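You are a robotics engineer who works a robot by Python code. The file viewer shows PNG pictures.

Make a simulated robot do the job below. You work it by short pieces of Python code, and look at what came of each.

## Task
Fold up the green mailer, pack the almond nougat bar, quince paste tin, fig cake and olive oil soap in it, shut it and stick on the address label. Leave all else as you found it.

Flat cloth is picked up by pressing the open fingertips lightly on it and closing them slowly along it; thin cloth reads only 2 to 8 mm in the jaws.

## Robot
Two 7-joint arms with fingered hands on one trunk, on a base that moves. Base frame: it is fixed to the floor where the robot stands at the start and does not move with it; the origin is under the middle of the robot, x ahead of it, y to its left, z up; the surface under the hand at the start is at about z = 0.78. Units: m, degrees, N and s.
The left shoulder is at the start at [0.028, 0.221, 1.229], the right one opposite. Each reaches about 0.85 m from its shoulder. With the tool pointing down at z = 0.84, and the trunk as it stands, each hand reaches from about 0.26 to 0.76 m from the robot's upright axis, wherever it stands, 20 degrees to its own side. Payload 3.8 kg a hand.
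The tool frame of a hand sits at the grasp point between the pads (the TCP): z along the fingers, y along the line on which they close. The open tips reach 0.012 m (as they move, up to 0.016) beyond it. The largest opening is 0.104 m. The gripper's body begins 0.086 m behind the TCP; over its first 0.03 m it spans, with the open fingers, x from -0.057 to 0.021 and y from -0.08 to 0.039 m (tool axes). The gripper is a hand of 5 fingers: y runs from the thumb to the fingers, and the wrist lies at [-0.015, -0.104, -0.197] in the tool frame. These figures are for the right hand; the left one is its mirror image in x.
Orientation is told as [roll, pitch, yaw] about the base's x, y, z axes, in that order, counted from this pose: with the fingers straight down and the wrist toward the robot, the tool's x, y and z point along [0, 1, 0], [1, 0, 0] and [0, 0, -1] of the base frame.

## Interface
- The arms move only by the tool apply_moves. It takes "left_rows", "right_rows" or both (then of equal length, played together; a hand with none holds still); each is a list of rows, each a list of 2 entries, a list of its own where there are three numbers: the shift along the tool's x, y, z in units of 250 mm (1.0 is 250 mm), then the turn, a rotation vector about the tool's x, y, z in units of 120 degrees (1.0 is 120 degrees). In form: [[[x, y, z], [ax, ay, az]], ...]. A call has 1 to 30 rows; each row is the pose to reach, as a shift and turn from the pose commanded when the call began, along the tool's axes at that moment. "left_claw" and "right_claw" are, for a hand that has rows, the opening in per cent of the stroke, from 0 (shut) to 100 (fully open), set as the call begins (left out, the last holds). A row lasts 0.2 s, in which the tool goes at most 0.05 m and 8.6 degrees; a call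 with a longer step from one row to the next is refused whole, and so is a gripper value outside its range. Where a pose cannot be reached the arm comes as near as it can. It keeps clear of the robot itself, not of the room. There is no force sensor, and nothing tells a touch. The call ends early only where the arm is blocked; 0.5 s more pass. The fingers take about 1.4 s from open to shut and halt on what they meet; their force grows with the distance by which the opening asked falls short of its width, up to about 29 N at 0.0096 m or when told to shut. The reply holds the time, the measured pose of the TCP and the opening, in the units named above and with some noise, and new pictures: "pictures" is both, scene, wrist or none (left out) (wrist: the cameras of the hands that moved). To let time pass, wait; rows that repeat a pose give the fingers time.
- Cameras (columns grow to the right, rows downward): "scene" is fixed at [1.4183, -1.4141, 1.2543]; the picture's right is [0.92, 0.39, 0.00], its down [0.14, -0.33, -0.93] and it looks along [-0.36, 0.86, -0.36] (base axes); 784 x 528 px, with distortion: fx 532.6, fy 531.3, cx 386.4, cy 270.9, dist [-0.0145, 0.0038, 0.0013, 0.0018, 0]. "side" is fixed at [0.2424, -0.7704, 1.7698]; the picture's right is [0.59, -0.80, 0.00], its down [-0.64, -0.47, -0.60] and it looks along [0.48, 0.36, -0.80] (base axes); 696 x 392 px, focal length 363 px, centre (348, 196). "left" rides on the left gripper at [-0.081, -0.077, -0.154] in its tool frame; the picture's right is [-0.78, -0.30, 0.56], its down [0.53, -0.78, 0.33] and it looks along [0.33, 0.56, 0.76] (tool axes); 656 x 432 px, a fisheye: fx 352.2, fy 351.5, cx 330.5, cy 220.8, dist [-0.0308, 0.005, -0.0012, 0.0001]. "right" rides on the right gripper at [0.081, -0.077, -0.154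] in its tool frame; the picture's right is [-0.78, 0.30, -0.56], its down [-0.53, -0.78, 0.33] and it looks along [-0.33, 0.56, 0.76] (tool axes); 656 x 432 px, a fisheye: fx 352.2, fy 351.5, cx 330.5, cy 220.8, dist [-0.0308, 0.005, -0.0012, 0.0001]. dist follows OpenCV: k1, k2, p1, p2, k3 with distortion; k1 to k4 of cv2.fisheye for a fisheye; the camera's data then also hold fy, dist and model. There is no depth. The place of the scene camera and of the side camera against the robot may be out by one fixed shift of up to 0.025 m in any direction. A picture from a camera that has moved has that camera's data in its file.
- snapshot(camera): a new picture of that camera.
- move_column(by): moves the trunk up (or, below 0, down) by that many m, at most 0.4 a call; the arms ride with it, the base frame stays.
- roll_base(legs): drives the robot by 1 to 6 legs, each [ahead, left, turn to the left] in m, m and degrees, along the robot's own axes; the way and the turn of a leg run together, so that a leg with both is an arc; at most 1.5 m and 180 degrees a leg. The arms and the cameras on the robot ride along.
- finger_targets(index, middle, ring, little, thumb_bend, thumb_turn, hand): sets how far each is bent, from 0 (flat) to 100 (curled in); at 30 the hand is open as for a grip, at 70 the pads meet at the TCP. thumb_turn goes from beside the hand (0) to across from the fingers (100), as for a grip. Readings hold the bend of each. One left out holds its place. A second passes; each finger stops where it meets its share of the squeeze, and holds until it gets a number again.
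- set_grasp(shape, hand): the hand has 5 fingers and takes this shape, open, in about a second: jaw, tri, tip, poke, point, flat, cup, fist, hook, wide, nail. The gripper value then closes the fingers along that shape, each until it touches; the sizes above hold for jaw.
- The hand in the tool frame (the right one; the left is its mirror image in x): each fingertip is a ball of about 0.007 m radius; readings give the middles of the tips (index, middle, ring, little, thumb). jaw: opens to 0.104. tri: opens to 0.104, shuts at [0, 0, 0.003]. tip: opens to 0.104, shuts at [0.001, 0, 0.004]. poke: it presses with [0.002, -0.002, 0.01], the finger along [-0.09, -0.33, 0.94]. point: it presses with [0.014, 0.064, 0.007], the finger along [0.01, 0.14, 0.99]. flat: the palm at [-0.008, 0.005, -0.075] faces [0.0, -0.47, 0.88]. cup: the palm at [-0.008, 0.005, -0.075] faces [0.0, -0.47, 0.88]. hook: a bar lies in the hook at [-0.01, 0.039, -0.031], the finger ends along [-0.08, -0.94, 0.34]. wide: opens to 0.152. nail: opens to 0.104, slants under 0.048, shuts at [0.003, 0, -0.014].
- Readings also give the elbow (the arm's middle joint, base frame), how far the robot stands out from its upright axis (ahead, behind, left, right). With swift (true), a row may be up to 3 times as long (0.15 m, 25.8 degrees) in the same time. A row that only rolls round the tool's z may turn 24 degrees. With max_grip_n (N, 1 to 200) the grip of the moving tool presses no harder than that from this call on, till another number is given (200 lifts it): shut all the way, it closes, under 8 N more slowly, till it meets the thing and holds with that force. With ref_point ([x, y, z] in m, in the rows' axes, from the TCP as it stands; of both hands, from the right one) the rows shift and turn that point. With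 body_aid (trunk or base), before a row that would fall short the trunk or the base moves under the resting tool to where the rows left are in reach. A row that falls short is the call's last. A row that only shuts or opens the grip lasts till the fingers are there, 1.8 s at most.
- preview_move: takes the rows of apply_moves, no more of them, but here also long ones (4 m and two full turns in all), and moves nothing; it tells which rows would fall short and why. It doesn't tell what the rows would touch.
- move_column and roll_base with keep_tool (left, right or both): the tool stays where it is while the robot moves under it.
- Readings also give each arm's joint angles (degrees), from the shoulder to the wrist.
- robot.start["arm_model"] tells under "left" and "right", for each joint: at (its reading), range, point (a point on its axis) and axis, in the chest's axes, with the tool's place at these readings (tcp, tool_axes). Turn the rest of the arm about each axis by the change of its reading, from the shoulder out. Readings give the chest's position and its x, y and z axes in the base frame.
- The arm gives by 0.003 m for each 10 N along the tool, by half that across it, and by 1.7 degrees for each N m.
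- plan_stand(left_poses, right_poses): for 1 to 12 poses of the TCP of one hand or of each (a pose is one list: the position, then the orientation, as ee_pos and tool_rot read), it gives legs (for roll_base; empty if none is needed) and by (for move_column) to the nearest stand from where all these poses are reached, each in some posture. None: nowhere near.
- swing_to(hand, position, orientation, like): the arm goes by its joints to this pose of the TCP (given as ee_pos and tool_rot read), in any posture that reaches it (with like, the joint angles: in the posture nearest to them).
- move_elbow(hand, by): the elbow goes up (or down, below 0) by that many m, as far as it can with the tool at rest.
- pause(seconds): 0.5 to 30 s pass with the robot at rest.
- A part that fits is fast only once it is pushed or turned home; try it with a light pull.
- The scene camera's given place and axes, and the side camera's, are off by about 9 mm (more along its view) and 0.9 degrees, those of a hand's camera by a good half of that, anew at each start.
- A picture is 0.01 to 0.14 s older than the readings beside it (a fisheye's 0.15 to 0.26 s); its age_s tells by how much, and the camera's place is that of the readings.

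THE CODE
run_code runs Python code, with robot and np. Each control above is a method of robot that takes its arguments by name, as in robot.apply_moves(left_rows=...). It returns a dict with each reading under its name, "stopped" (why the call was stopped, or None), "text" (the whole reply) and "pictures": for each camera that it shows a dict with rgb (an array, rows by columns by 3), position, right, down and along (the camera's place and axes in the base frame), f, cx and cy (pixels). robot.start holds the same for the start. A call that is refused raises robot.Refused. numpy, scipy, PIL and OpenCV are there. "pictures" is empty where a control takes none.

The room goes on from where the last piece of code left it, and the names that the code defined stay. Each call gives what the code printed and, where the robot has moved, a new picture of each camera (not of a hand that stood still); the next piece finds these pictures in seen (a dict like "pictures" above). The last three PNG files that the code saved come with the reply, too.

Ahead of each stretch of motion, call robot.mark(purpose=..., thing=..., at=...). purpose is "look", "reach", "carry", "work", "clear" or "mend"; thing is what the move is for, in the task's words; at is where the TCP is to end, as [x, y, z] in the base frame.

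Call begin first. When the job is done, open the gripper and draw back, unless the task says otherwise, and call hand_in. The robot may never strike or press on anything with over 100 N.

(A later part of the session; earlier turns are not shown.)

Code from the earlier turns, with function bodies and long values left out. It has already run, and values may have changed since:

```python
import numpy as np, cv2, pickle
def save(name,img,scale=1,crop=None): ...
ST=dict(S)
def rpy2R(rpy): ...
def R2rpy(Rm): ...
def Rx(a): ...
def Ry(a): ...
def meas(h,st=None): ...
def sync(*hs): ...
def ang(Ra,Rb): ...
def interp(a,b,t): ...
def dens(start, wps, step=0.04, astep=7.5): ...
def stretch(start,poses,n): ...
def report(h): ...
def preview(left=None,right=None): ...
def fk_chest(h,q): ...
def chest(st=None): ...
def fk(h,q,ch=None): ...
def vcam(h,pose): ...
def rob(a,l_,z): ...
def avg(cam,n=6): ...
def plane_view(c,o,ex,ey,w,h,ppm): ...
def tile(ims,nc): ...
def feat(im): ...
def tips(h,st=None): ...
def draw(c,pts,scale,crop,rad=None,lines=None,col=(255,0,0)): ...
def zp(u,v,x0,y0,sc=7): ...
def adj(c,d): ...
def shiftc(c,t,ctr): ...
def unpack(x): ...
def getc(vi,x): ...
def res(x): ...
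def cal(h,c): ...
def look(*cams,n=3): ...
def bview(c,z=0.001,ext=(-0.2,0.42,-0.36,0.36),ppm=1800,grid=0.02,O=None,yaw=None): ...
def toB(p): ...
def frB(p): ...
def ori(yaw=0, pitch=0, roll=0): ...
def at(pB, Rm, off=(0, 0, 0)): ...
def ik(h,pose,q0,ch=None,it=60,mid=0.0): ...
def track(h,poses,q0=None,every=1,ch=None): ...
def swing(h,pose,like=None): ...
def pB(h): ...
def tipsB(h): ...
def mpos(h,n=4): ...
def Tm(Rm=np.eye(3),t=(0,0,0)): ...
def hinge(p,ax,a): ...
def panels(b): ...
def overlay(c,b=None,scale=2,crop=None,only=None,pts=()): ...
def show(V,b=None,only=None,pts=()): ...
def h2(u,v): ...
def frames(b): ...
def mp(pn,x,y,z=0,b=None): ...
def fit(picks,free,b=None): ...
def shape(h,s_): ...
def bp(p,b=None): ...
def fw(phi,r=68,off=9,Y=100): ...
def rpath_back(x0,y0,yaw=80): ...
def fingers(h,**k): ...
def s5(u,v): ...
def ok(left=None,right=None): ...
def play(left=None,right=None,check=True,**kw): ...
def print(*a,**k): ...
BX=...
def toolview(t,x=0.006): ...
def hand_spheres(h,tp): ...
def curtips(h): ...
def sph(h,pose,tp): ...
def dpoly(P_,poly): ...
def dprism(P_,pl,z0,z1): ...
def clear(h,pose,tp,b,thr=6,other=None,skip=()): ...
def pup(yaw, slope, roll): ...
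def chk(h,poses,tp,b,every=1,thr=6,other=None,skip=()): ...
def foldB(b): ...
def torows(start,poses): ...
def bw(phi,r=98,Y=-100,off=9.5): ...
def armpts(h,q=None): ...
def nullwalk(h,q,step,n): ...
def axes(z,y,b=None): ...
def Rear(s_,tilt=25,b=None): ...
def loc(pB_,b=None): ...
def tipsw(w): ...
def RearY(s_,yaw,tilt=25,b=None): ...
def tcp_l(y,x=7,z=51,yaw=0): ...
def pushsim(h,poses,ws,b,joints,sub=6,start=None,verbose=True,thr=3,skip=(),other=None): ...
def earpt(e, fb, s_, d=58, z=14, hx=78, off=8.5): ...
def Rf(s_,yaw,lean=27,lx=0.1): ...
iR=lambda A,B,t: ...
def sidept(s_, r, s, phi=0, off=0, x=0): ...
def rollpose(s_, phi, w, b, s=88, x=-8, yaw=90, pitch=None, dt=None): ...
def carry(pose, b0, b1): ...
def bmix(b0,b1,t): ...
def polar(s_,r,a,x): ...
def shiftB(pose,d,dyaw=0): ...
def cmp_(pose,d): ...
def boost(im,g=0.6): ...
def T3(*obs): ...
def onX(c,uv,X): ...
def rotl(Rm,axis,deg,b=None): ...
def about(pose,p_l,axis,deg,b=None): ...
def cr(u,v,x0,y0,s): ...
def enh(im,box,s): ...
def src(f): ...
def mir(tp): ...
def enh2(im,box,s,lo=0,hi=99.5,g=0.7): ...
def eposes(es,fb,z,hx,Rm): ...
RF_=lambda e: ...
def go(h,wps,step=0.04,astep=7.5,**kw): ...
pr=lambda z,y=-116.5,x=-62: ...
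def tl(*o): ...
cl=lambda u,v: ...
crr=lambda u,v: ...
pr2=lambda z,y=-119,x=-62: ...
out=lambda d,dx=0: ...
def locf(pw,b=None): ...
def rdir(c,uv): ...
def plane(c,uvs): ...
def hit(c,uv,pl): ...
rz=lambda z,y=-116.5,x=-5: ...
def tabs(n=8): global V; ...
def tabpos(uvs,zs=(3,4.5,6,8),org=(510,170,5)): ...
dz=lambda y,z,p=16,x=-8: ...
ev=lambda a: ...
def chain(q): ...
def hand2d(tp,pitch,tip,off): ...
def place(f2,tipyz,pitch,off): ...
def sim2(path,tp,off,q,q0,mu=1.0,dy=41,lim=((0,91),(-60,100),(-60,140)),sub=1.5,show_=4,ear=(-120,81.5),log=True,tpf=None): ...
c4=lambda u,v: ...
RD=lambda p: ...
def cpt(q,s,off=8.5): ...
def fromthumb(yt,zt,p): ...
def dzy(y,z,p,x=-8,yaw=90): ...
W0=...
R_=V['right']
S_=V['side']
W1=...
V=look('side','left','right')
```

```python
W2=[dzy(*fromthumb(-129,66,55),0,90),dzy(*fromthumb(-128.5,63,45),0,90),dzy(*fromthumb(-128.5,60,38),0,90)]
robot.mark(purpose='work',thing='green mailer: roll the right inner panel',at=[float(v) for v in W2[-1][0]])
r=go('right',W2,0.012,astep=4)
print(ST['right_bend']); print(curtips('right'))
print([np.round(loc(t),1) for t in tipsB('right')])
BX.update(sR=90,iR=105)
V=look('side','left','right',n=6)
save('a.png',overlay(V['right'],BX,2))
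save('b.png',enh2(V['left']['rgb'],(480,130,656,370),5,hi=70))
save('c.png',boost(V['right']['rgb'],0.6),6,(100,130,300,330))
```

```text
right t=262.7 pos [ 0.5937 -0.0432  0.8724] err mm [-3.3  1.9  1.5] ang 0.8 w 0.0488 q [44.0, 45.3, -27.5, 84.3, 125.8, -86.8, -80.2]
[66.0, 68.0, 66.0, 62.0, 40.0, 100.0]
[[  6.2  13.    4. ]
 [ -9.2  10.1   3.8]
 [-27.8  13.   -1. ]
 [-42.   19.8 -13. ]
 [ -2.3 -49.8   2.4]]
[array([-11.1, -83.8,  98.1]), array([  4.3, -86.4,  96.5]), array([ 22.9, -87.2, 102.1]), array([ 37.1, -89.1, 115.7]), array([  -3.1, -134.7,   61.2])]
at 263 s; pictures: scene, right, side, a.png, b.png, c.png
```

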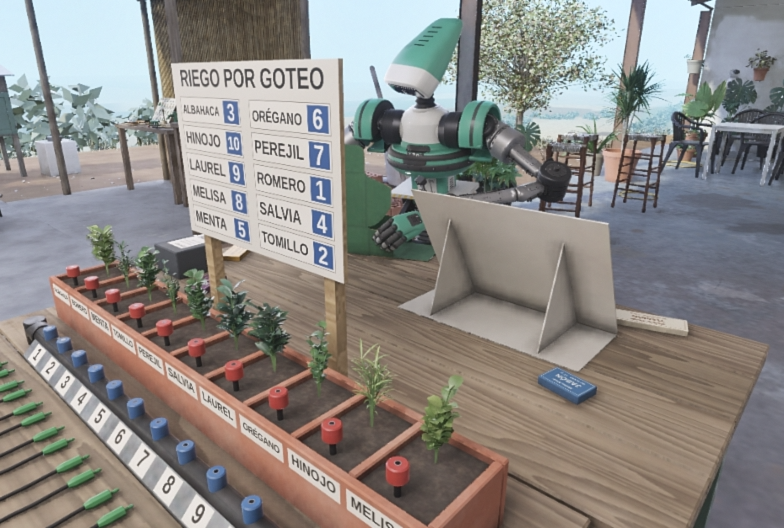

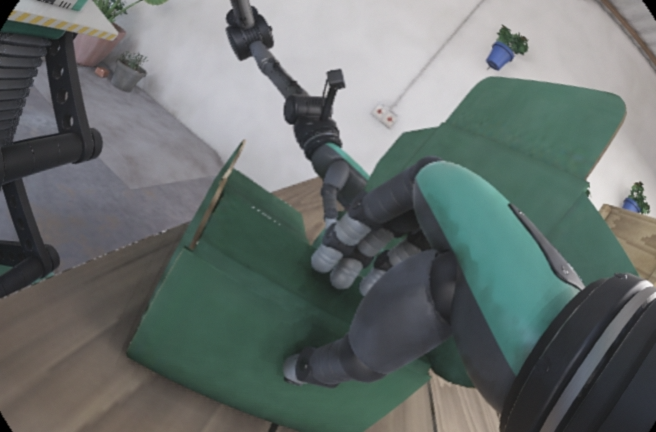

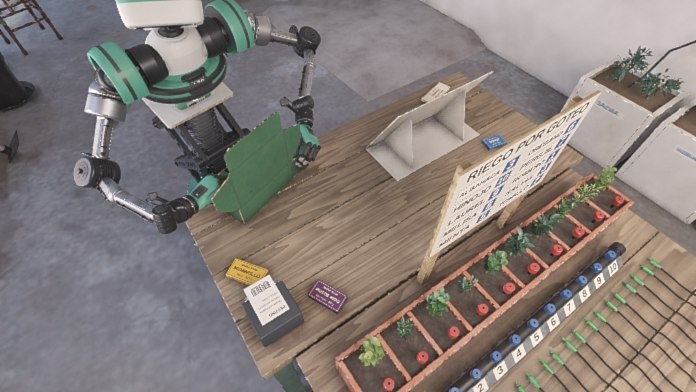

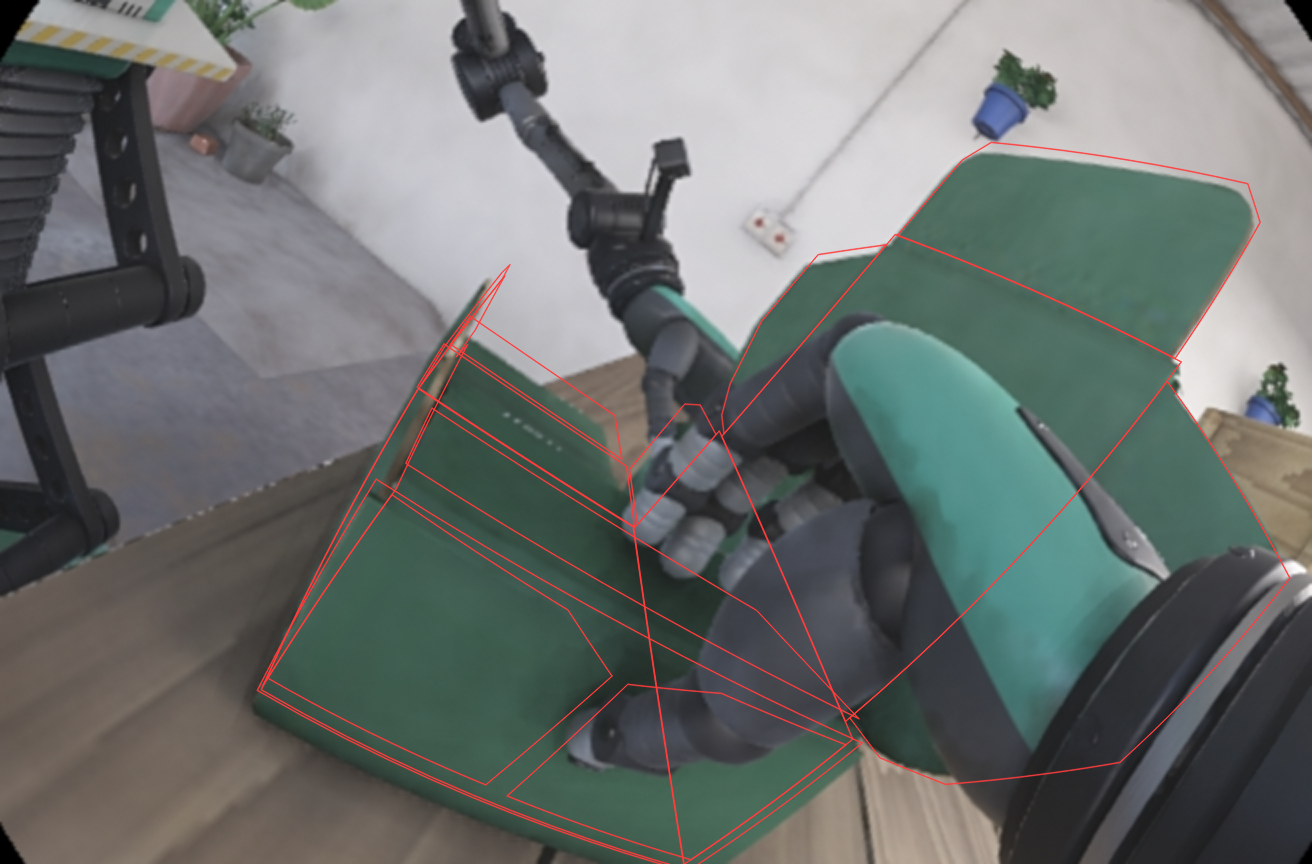

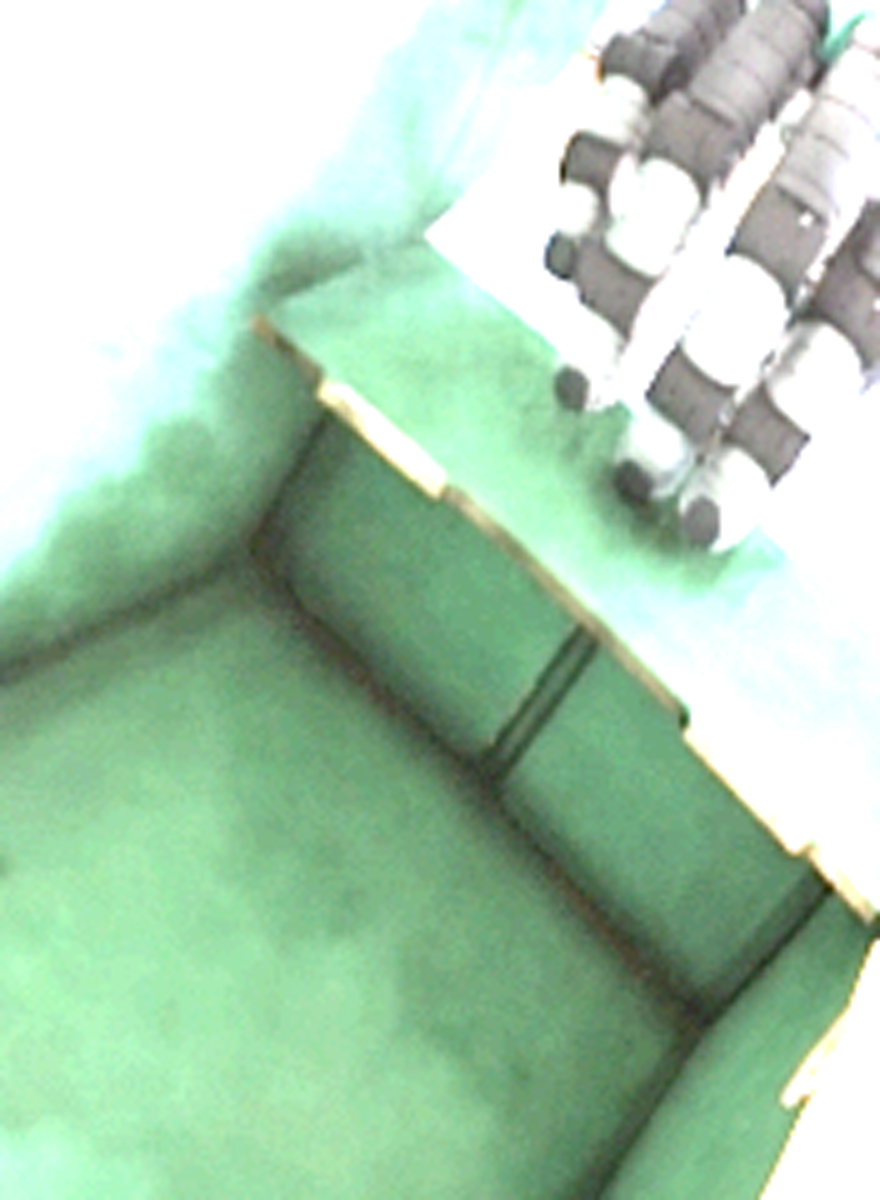

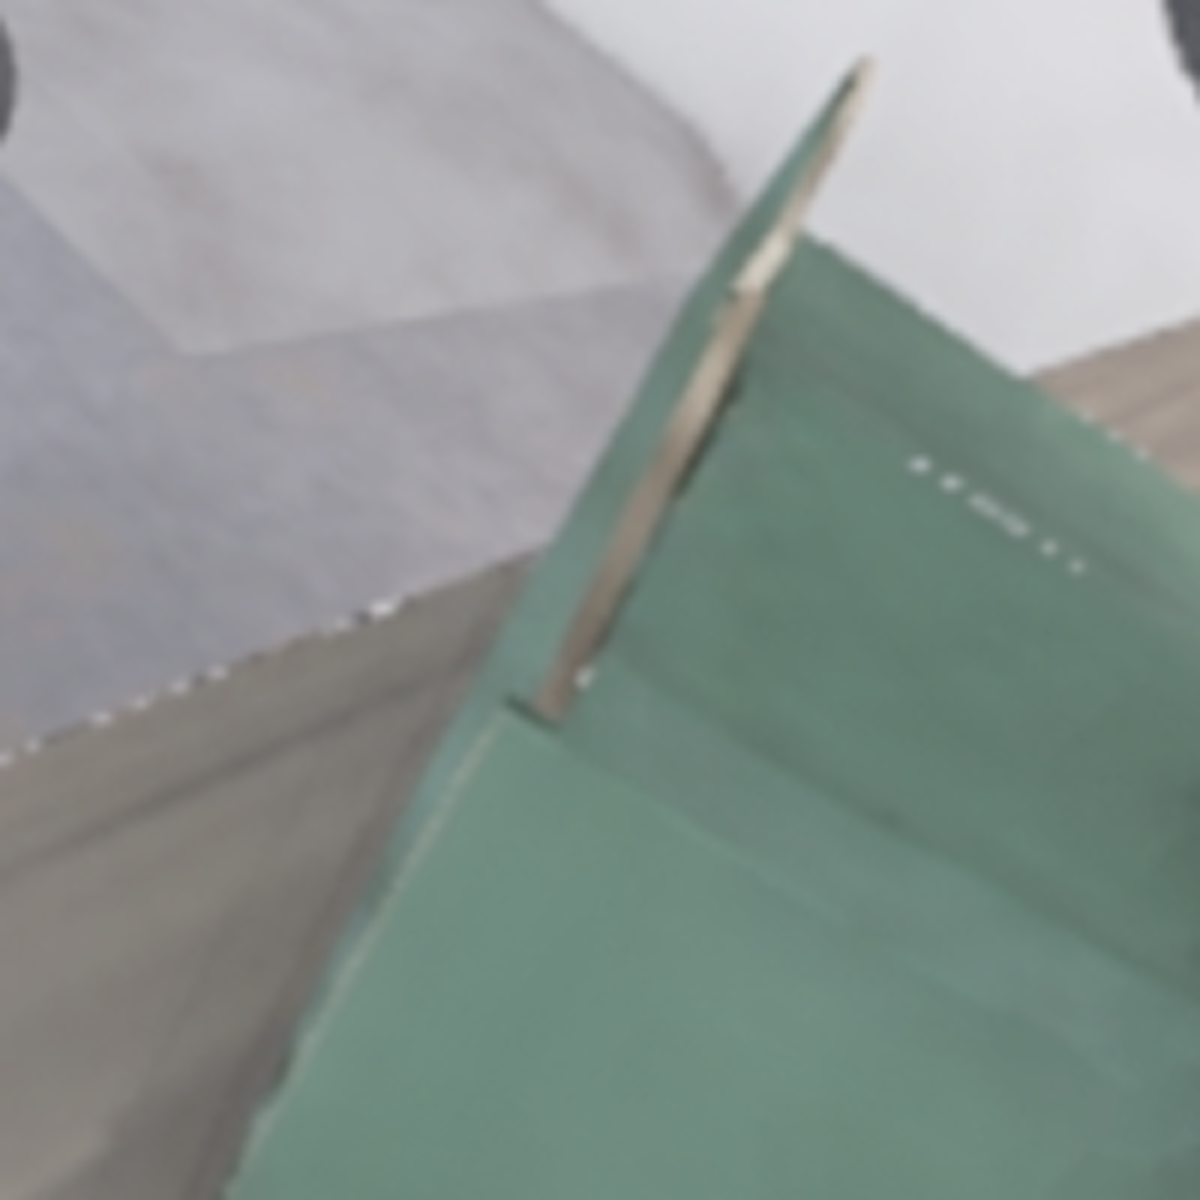

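```python
W3=[dzy(*fromthumb(-129.5,54,30),0,90),dzy(*fromthumb(-130,43,19),0,90),dzy(*fromthumb(-130.5,35,13),0,90)]
print(fromthumb(-130.5,35,13))
robot.mark(purpose='work',thing='green mailer: roll the right inner panel',at=[float(v) for v in W3[-1][0]])
r=go('right',W3,0.010,astep=4)
print(ST['right_bend']); print(curtips('right'))
print([np.round(loc(t),1) for t in tipsB('right')])
BX.update(sR=90,iR=142)
V=look('side','left','right',n=6)
save('a.png',overlay(V['right'],BX,2))
save('b.png',enh2(V['left']['rgb'],(480,130,656,370),5,hi=70))
save('c.png',overlay(V['side'],BX,5,(130,90,370,300)))
```

```text
(np.float64(-72.60737963106362), np.float64(47.852412490198574), 13)
right t=264.6 pos [ 0.603  -0.0434  0.8289] err mm [-2.2  1.5  0.8] ang 0.6 w 0.0485 q [50.3, 47.2, -37.4, 94.0, 104.7, -83.2, -69.2]
[66.0, 68.0, 66.0, 62.0, 40.0, 100.0]
[[  6.2  13.    4. ]
 [ -9.2  10.1   3.8]
 [-27.8  13.   -1. ]
 [-42.   19.8 -13. ]
 [ -5.  -49.6   2.8]]
[array([-10.7, -73.7,  48.8]), array([  4.7, -76.7,  48.4]), array([ 23.3, -75. ,  53.7]), array([ 37.5, -71. ,  66.9]), array([   0.3, -135.2,   36.4])]
at 265 s; pictures: scene, right, side, a.png, b.png, c.png
```

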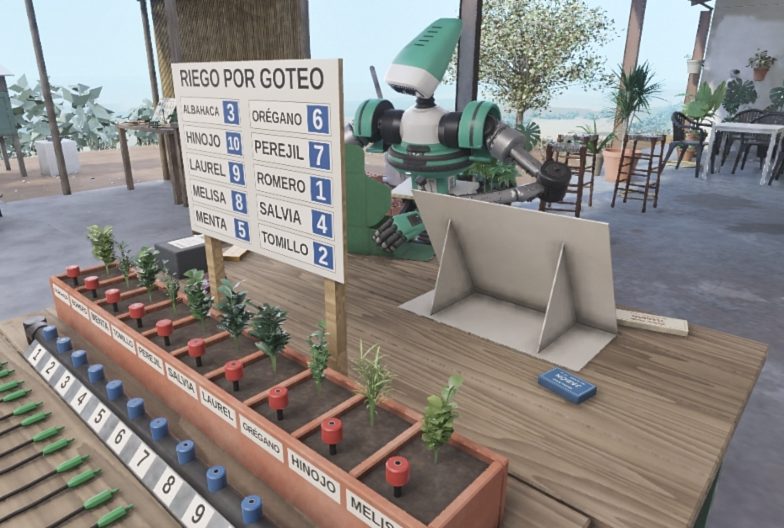

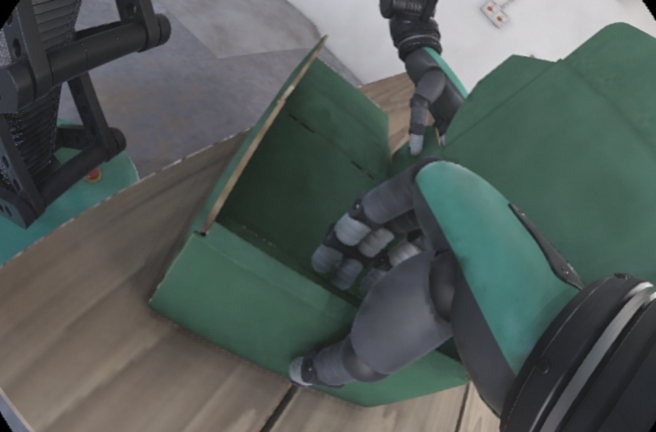

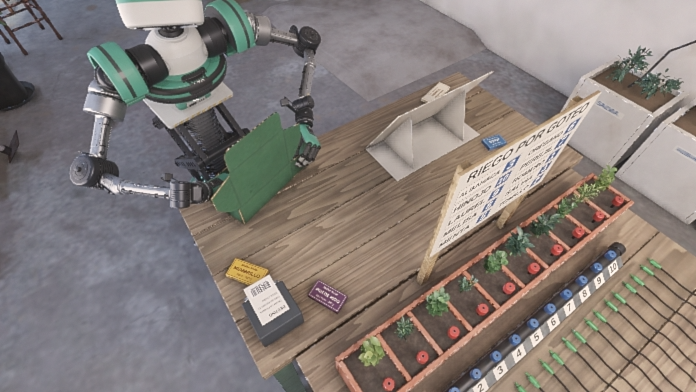

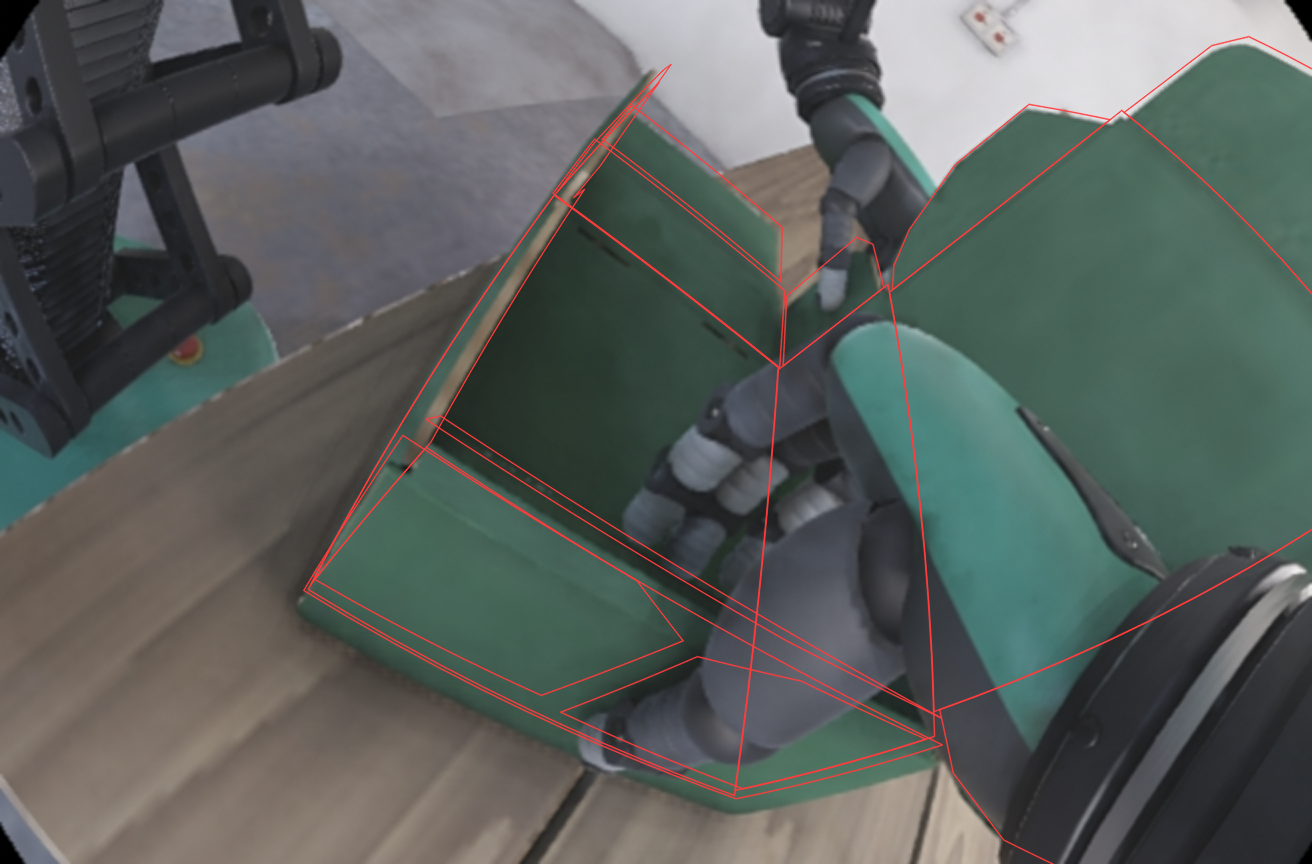

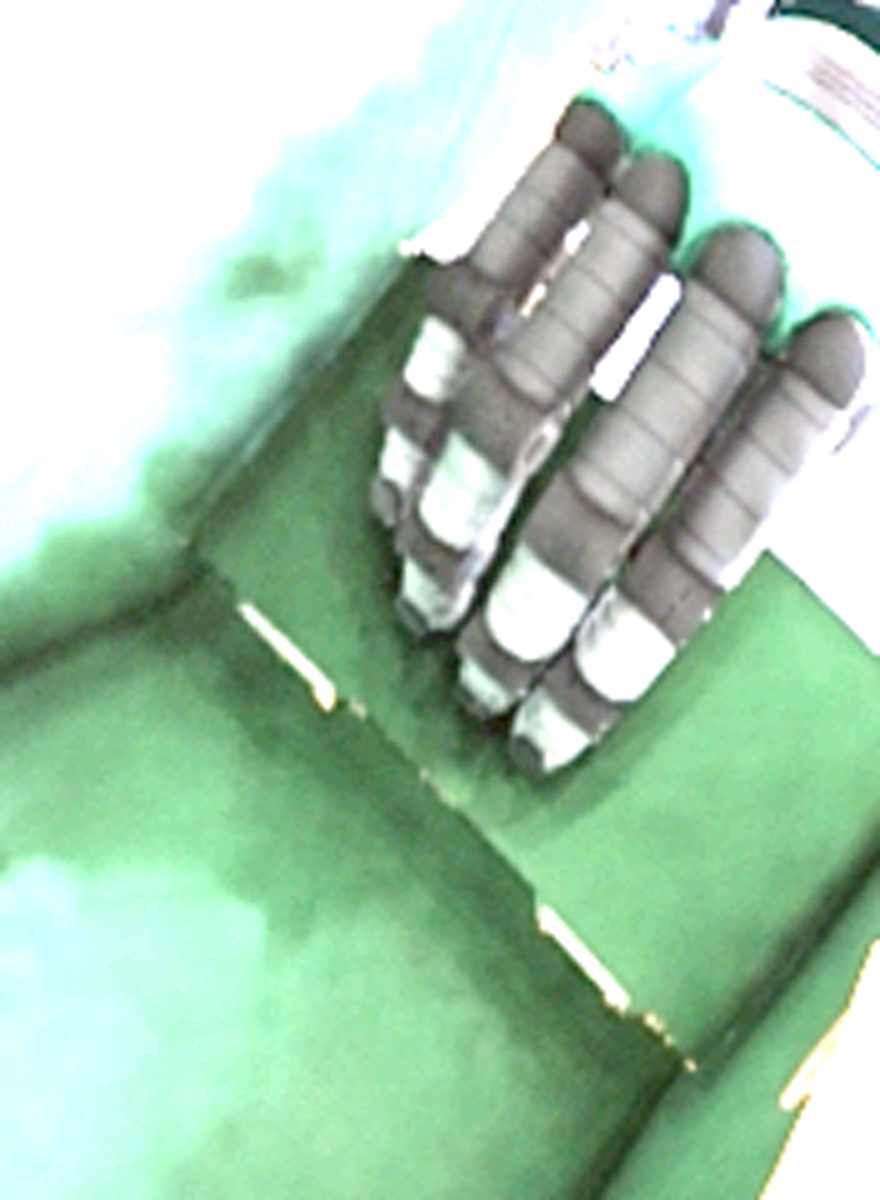

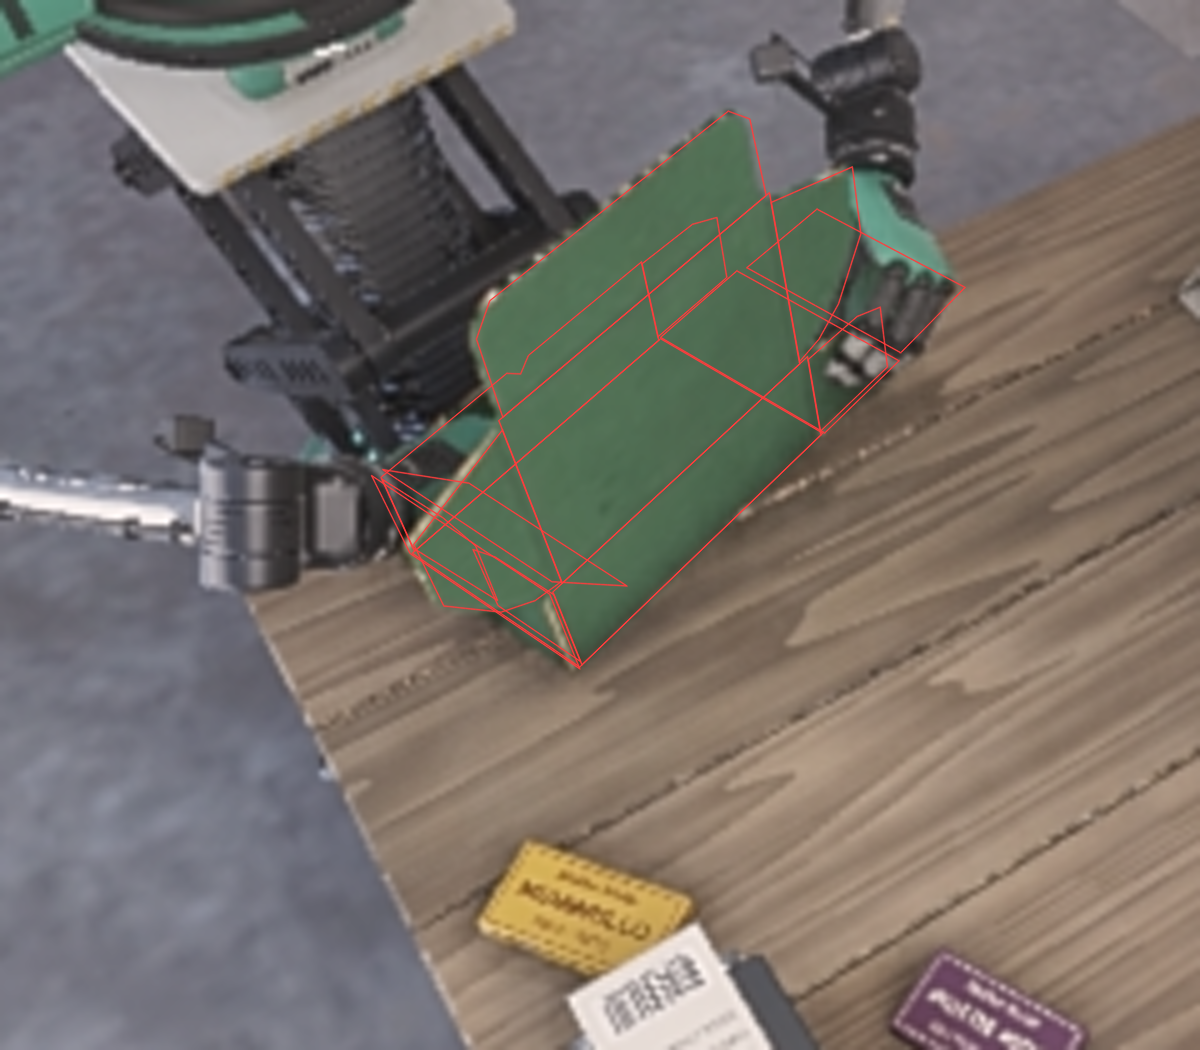

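```python
W4=[dzy(-84,38,11,0),dzy(-95,30,9,0),dzy(-102,26,8,0)]
robot.mark(purpose='work',thing='green mailer: press the right inner panel home',at=[float(v) for v in W4[-1][0]])
r=go('right',W4,0.008,astep=4)
print([np.round(loc(t),1) for t in tipsB('right')])
tabs()
```

```text
right t=266.0 pos [ 0.5761 -0.0426  0.8075] err mm [0.2 3.1 0.2] ang 0.3 w 0.0429 q [50.1, 48.6, -38.5, 92.2, 101.7, -84.3, -71.5]
[array([ -11.1, -102.9,   25.7]), array([   5.5, -100.7,   25.9]), array([  20.7, -101.1,   29.9]), array([ 36.1, -96.6,  44. ]), array([  -7.4, -160.6,   18.7])]
[67.0, 66.0, 66.0, 62.0, 43.0, 99.0] [[-11.1, -102.9, 25.7], [5.5, -100.7, 25.9], [20.7, -101.1, 29.9], [36.1, -96.6, 44.0], [-7.4, -160.6, 18.7]]
left t=266.0 pos [ 0.8351 -0.1198  0.8343] err mm [ 0.6 -0.4  3.7] ang 0.4 w 0.0002 q [41.4, 63.3, -54.7, 118.6, 30.5, -18.7, 85.0]
at 266 s; pictures: scene, right, side, a.png, b.png
```

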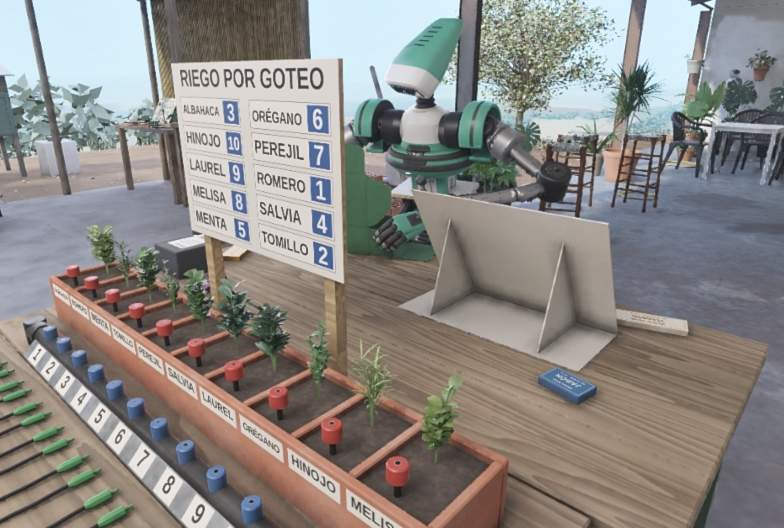

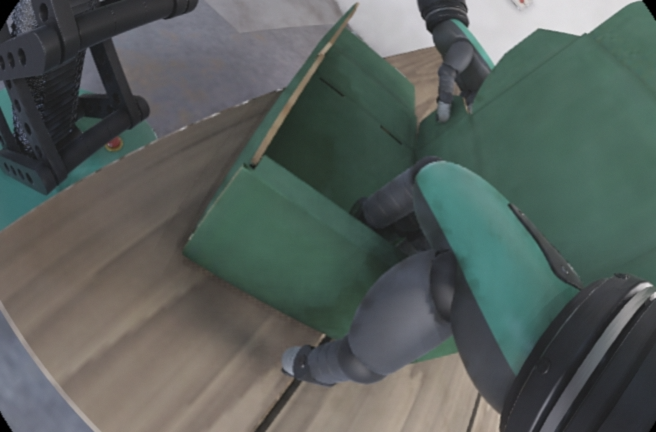

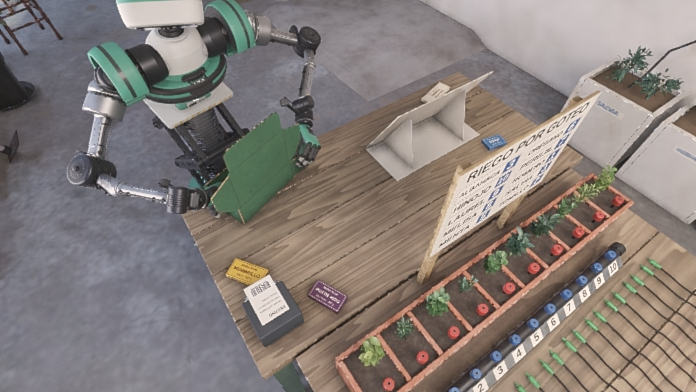

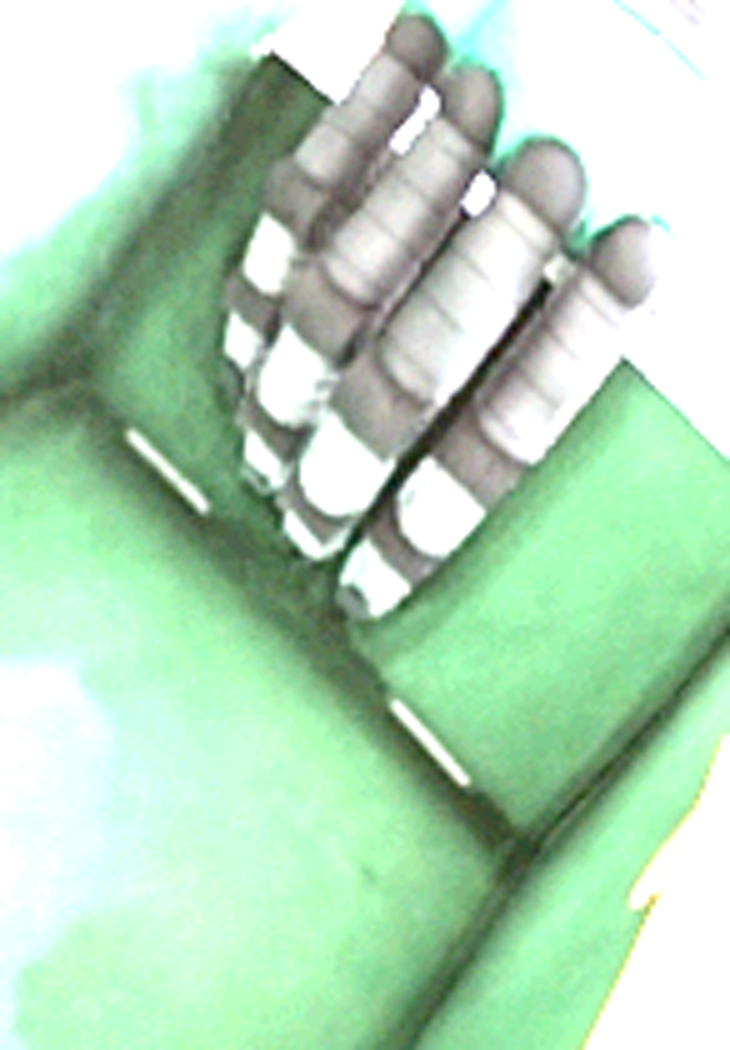

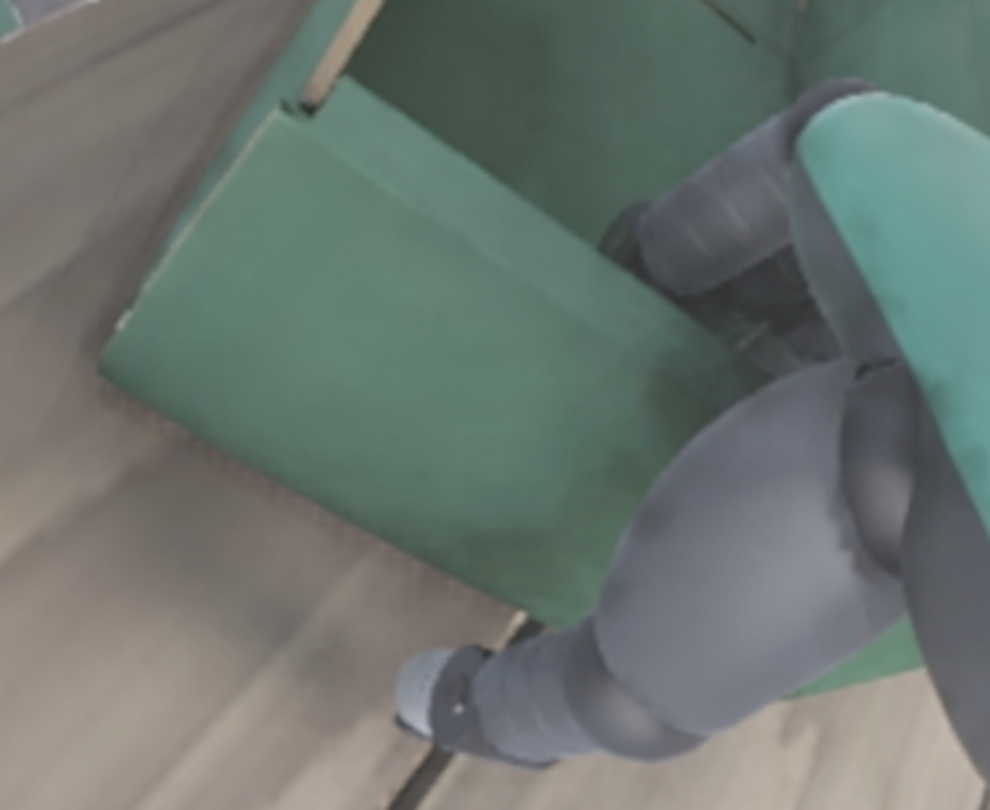

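```python
r=go('right',[dzy(-108,23,8,0),dzy(-112.5,20.5,8,0)],0.004,astep=4)
tabs()
```

```text
right t=267.3 pos [ 0.5644 -0.0443  0.8007] err mm [-1.   1.7 -1.1] ang 0.3 w 0.0445 q [49.7, 48.9, -38.2, 90.6, 102.0, -84.8, -73.6]
[66.0, 67.0, 66.0, 62.0, 43.0, 99.0] [[-10.4, -113.5, 20.2], [7.2, -113.8, 20.1], [23.5, -114.5, 23.2], [37.4, -108.3, 37.2], [-6.0, -172.3, 11.9]]
left t=267.3 pos [ 0.835  -0.1197  0.8343] err mm [ 0.5 -0.3  3.7] ang 0.3 w 0.0002 q [41.5, 63.3, -54.8, 118.5, 30.6, -18.5, 84.9]
at 267 s; pictures: scene, right, side, a.png, b.png
```

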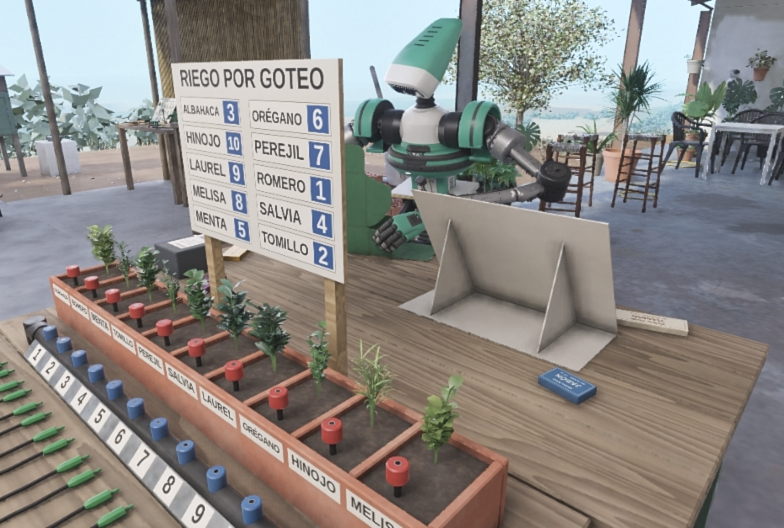

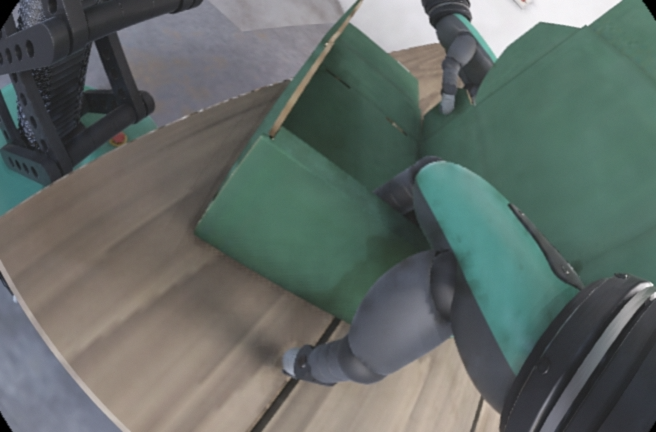

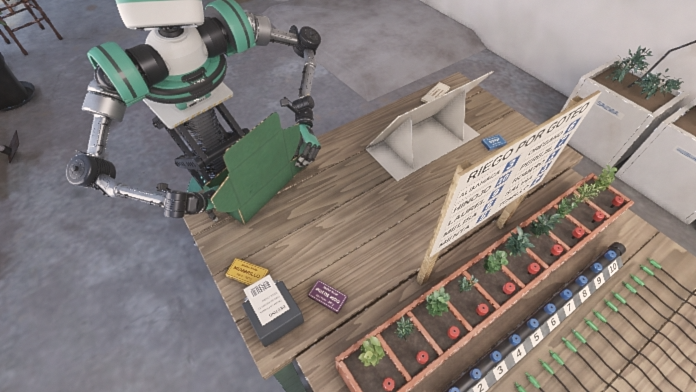

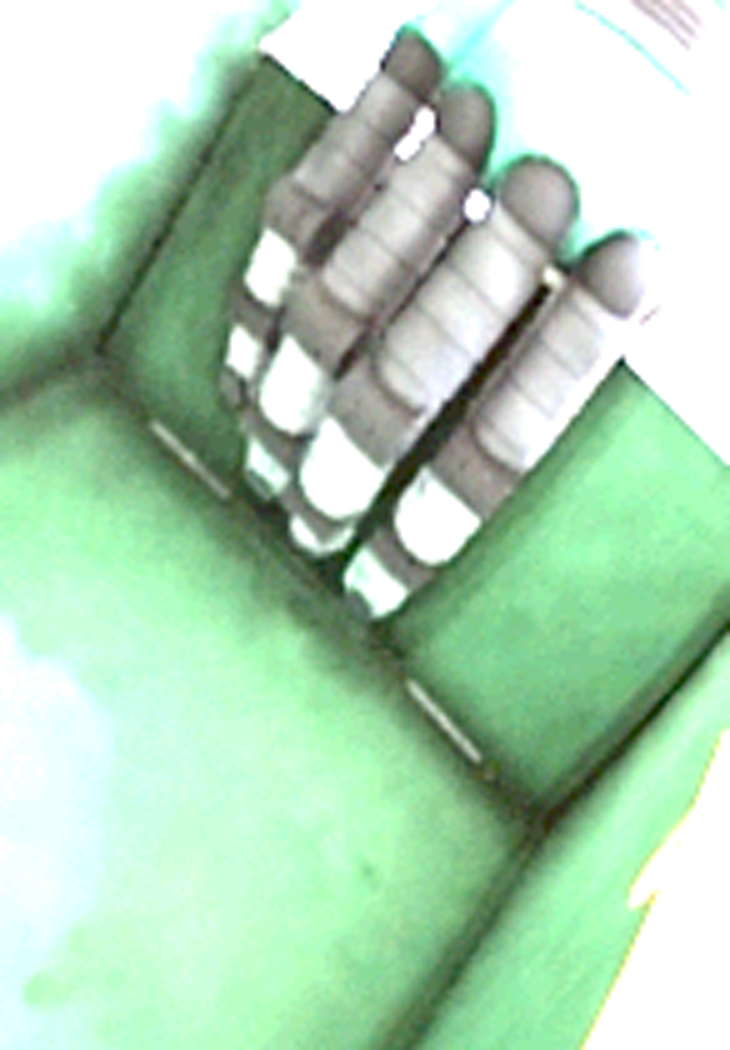

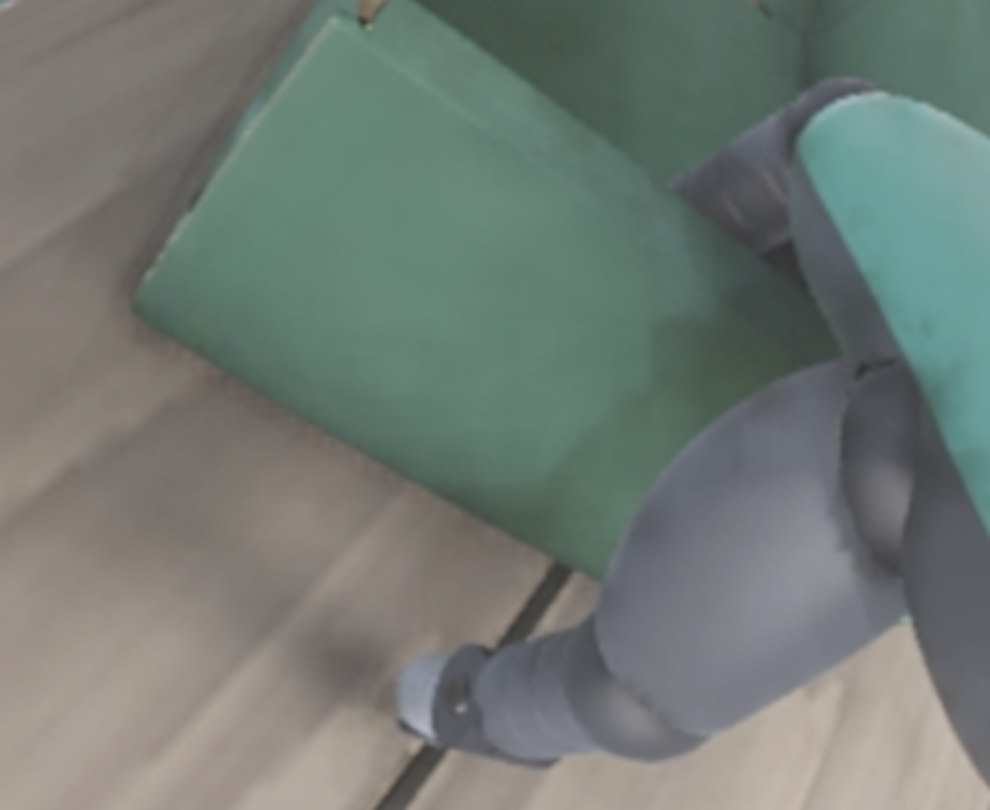

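```python
tabpos([(155,425),(228,497),(410,683),(480,760),(97,352),(540,822)],zs=(3,5))
V=look('left','side','right',n=10)
save('a.png',enh2(V['left']['rgb'],(515,220,635,350),9,hi=55))
save('b.png',overlay(V['right'],dict(BX,iR=180),2))
```

```text
[[55.3, -121.3, 3.0], [54.4, -117.7, 5.0]]
[[31.2, -121.3, 3.0], [30.6, -117.7, 5.0]]
[[-28.8, -122.4, 3.0], [-28.8, -118.9, 5.0]]
[[-52.9, -122.5, 3.0], [-52.7, -119.0, 5.0]]
[[78.4, -127.2, 3.0], [77.4, -123.6, 5.0]]
[[-73.4, -124.4, 3.0], [-73.0, -120.8, 5.0]]
at 267 s; pictures: a.png, b.png
```

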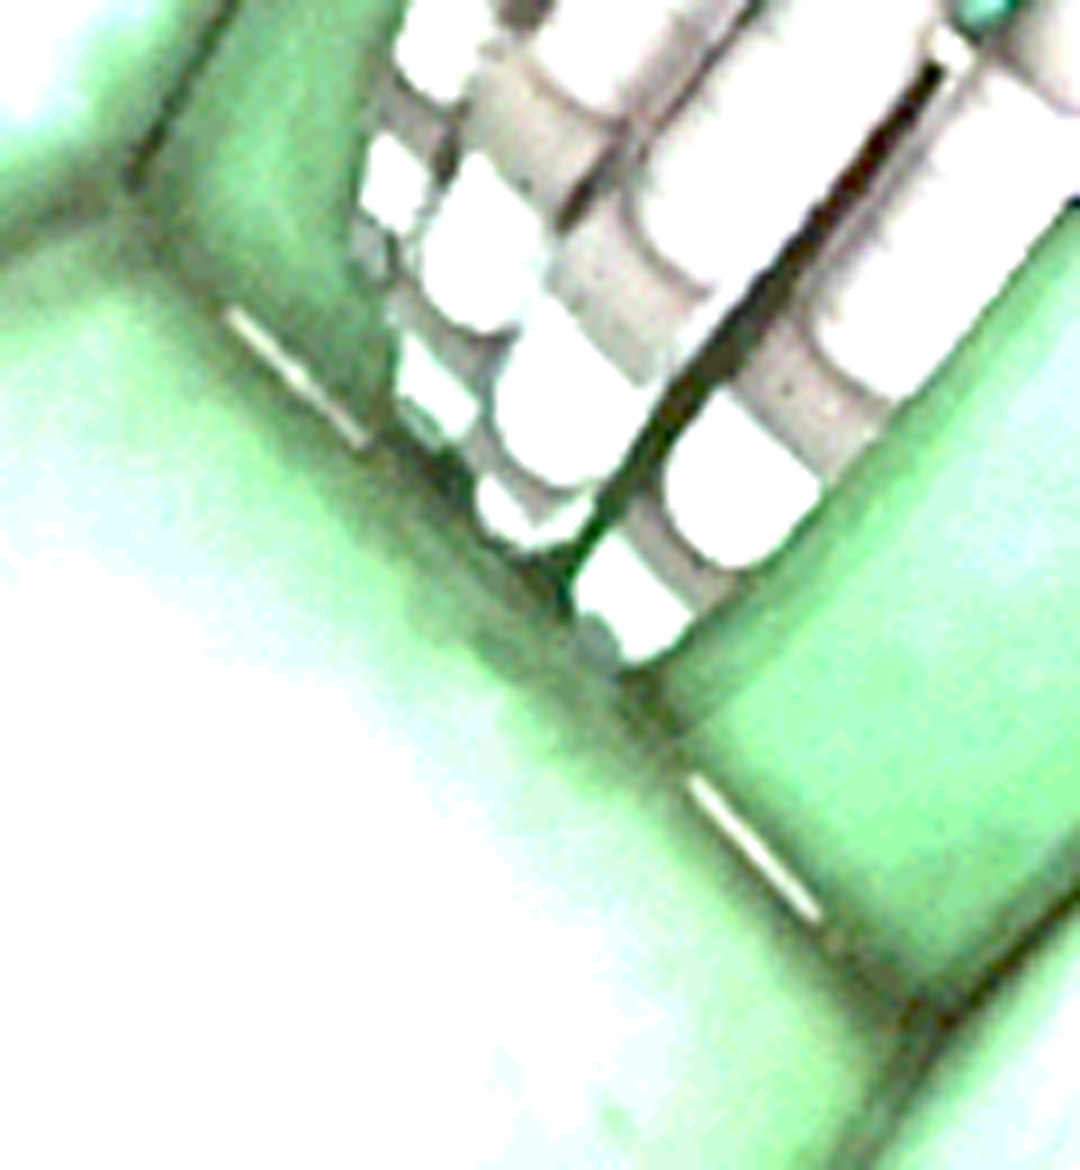

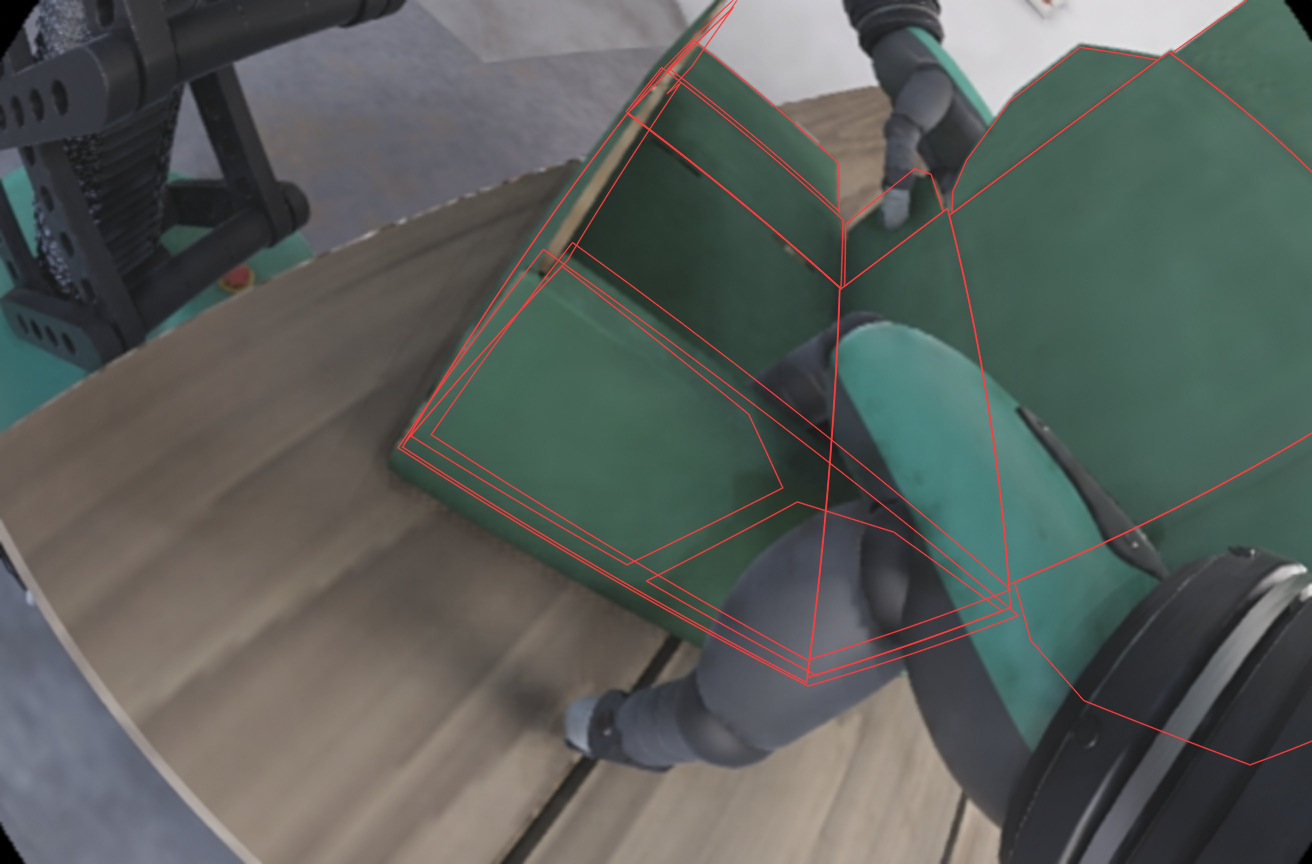

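```python
robot.mark(purpose='clear',thing='green mailer: right inner panel',at=[float(v) for v in dzy(-100,18,6,0)[0]])
r=go('right',[dzy(-112.5,17.5,7,0),dzy(-108,17.5,6,0),dzy(-100,18,6,0)],0.004,astep=4)
tabs()
```

```text
right t=269.3 pos [ 0.5779 -0.0452  0.8005] err mm [-0.1  0.4  0.8] ang 0.3 w 0.0452 q [51.0, 48.8, -40.9, 92.7, 100.4, -82.9, -71.2]
[66.0, 67.0, 66.0, 62.0, 43.0, 99.0] [[-9.3, -99.0, 18.2], [6.3, -101.2, 18.9], [24.3, -100.0, 23.2], [38.6, -94.3, 36.7], [-4.5, -159.1, 13.1]]
left t=269.3 pos [ 0.8349 -0.1197  0.8339] err mm [ 0.4 -0.3  3.3] ang 0.3 w 0.0002 q [41.5, 63.3, -54.8, 118.4, 30.6, -18.5, 84.9]
at 269 s; pictures: scene, right, side, a.png, b.png
```

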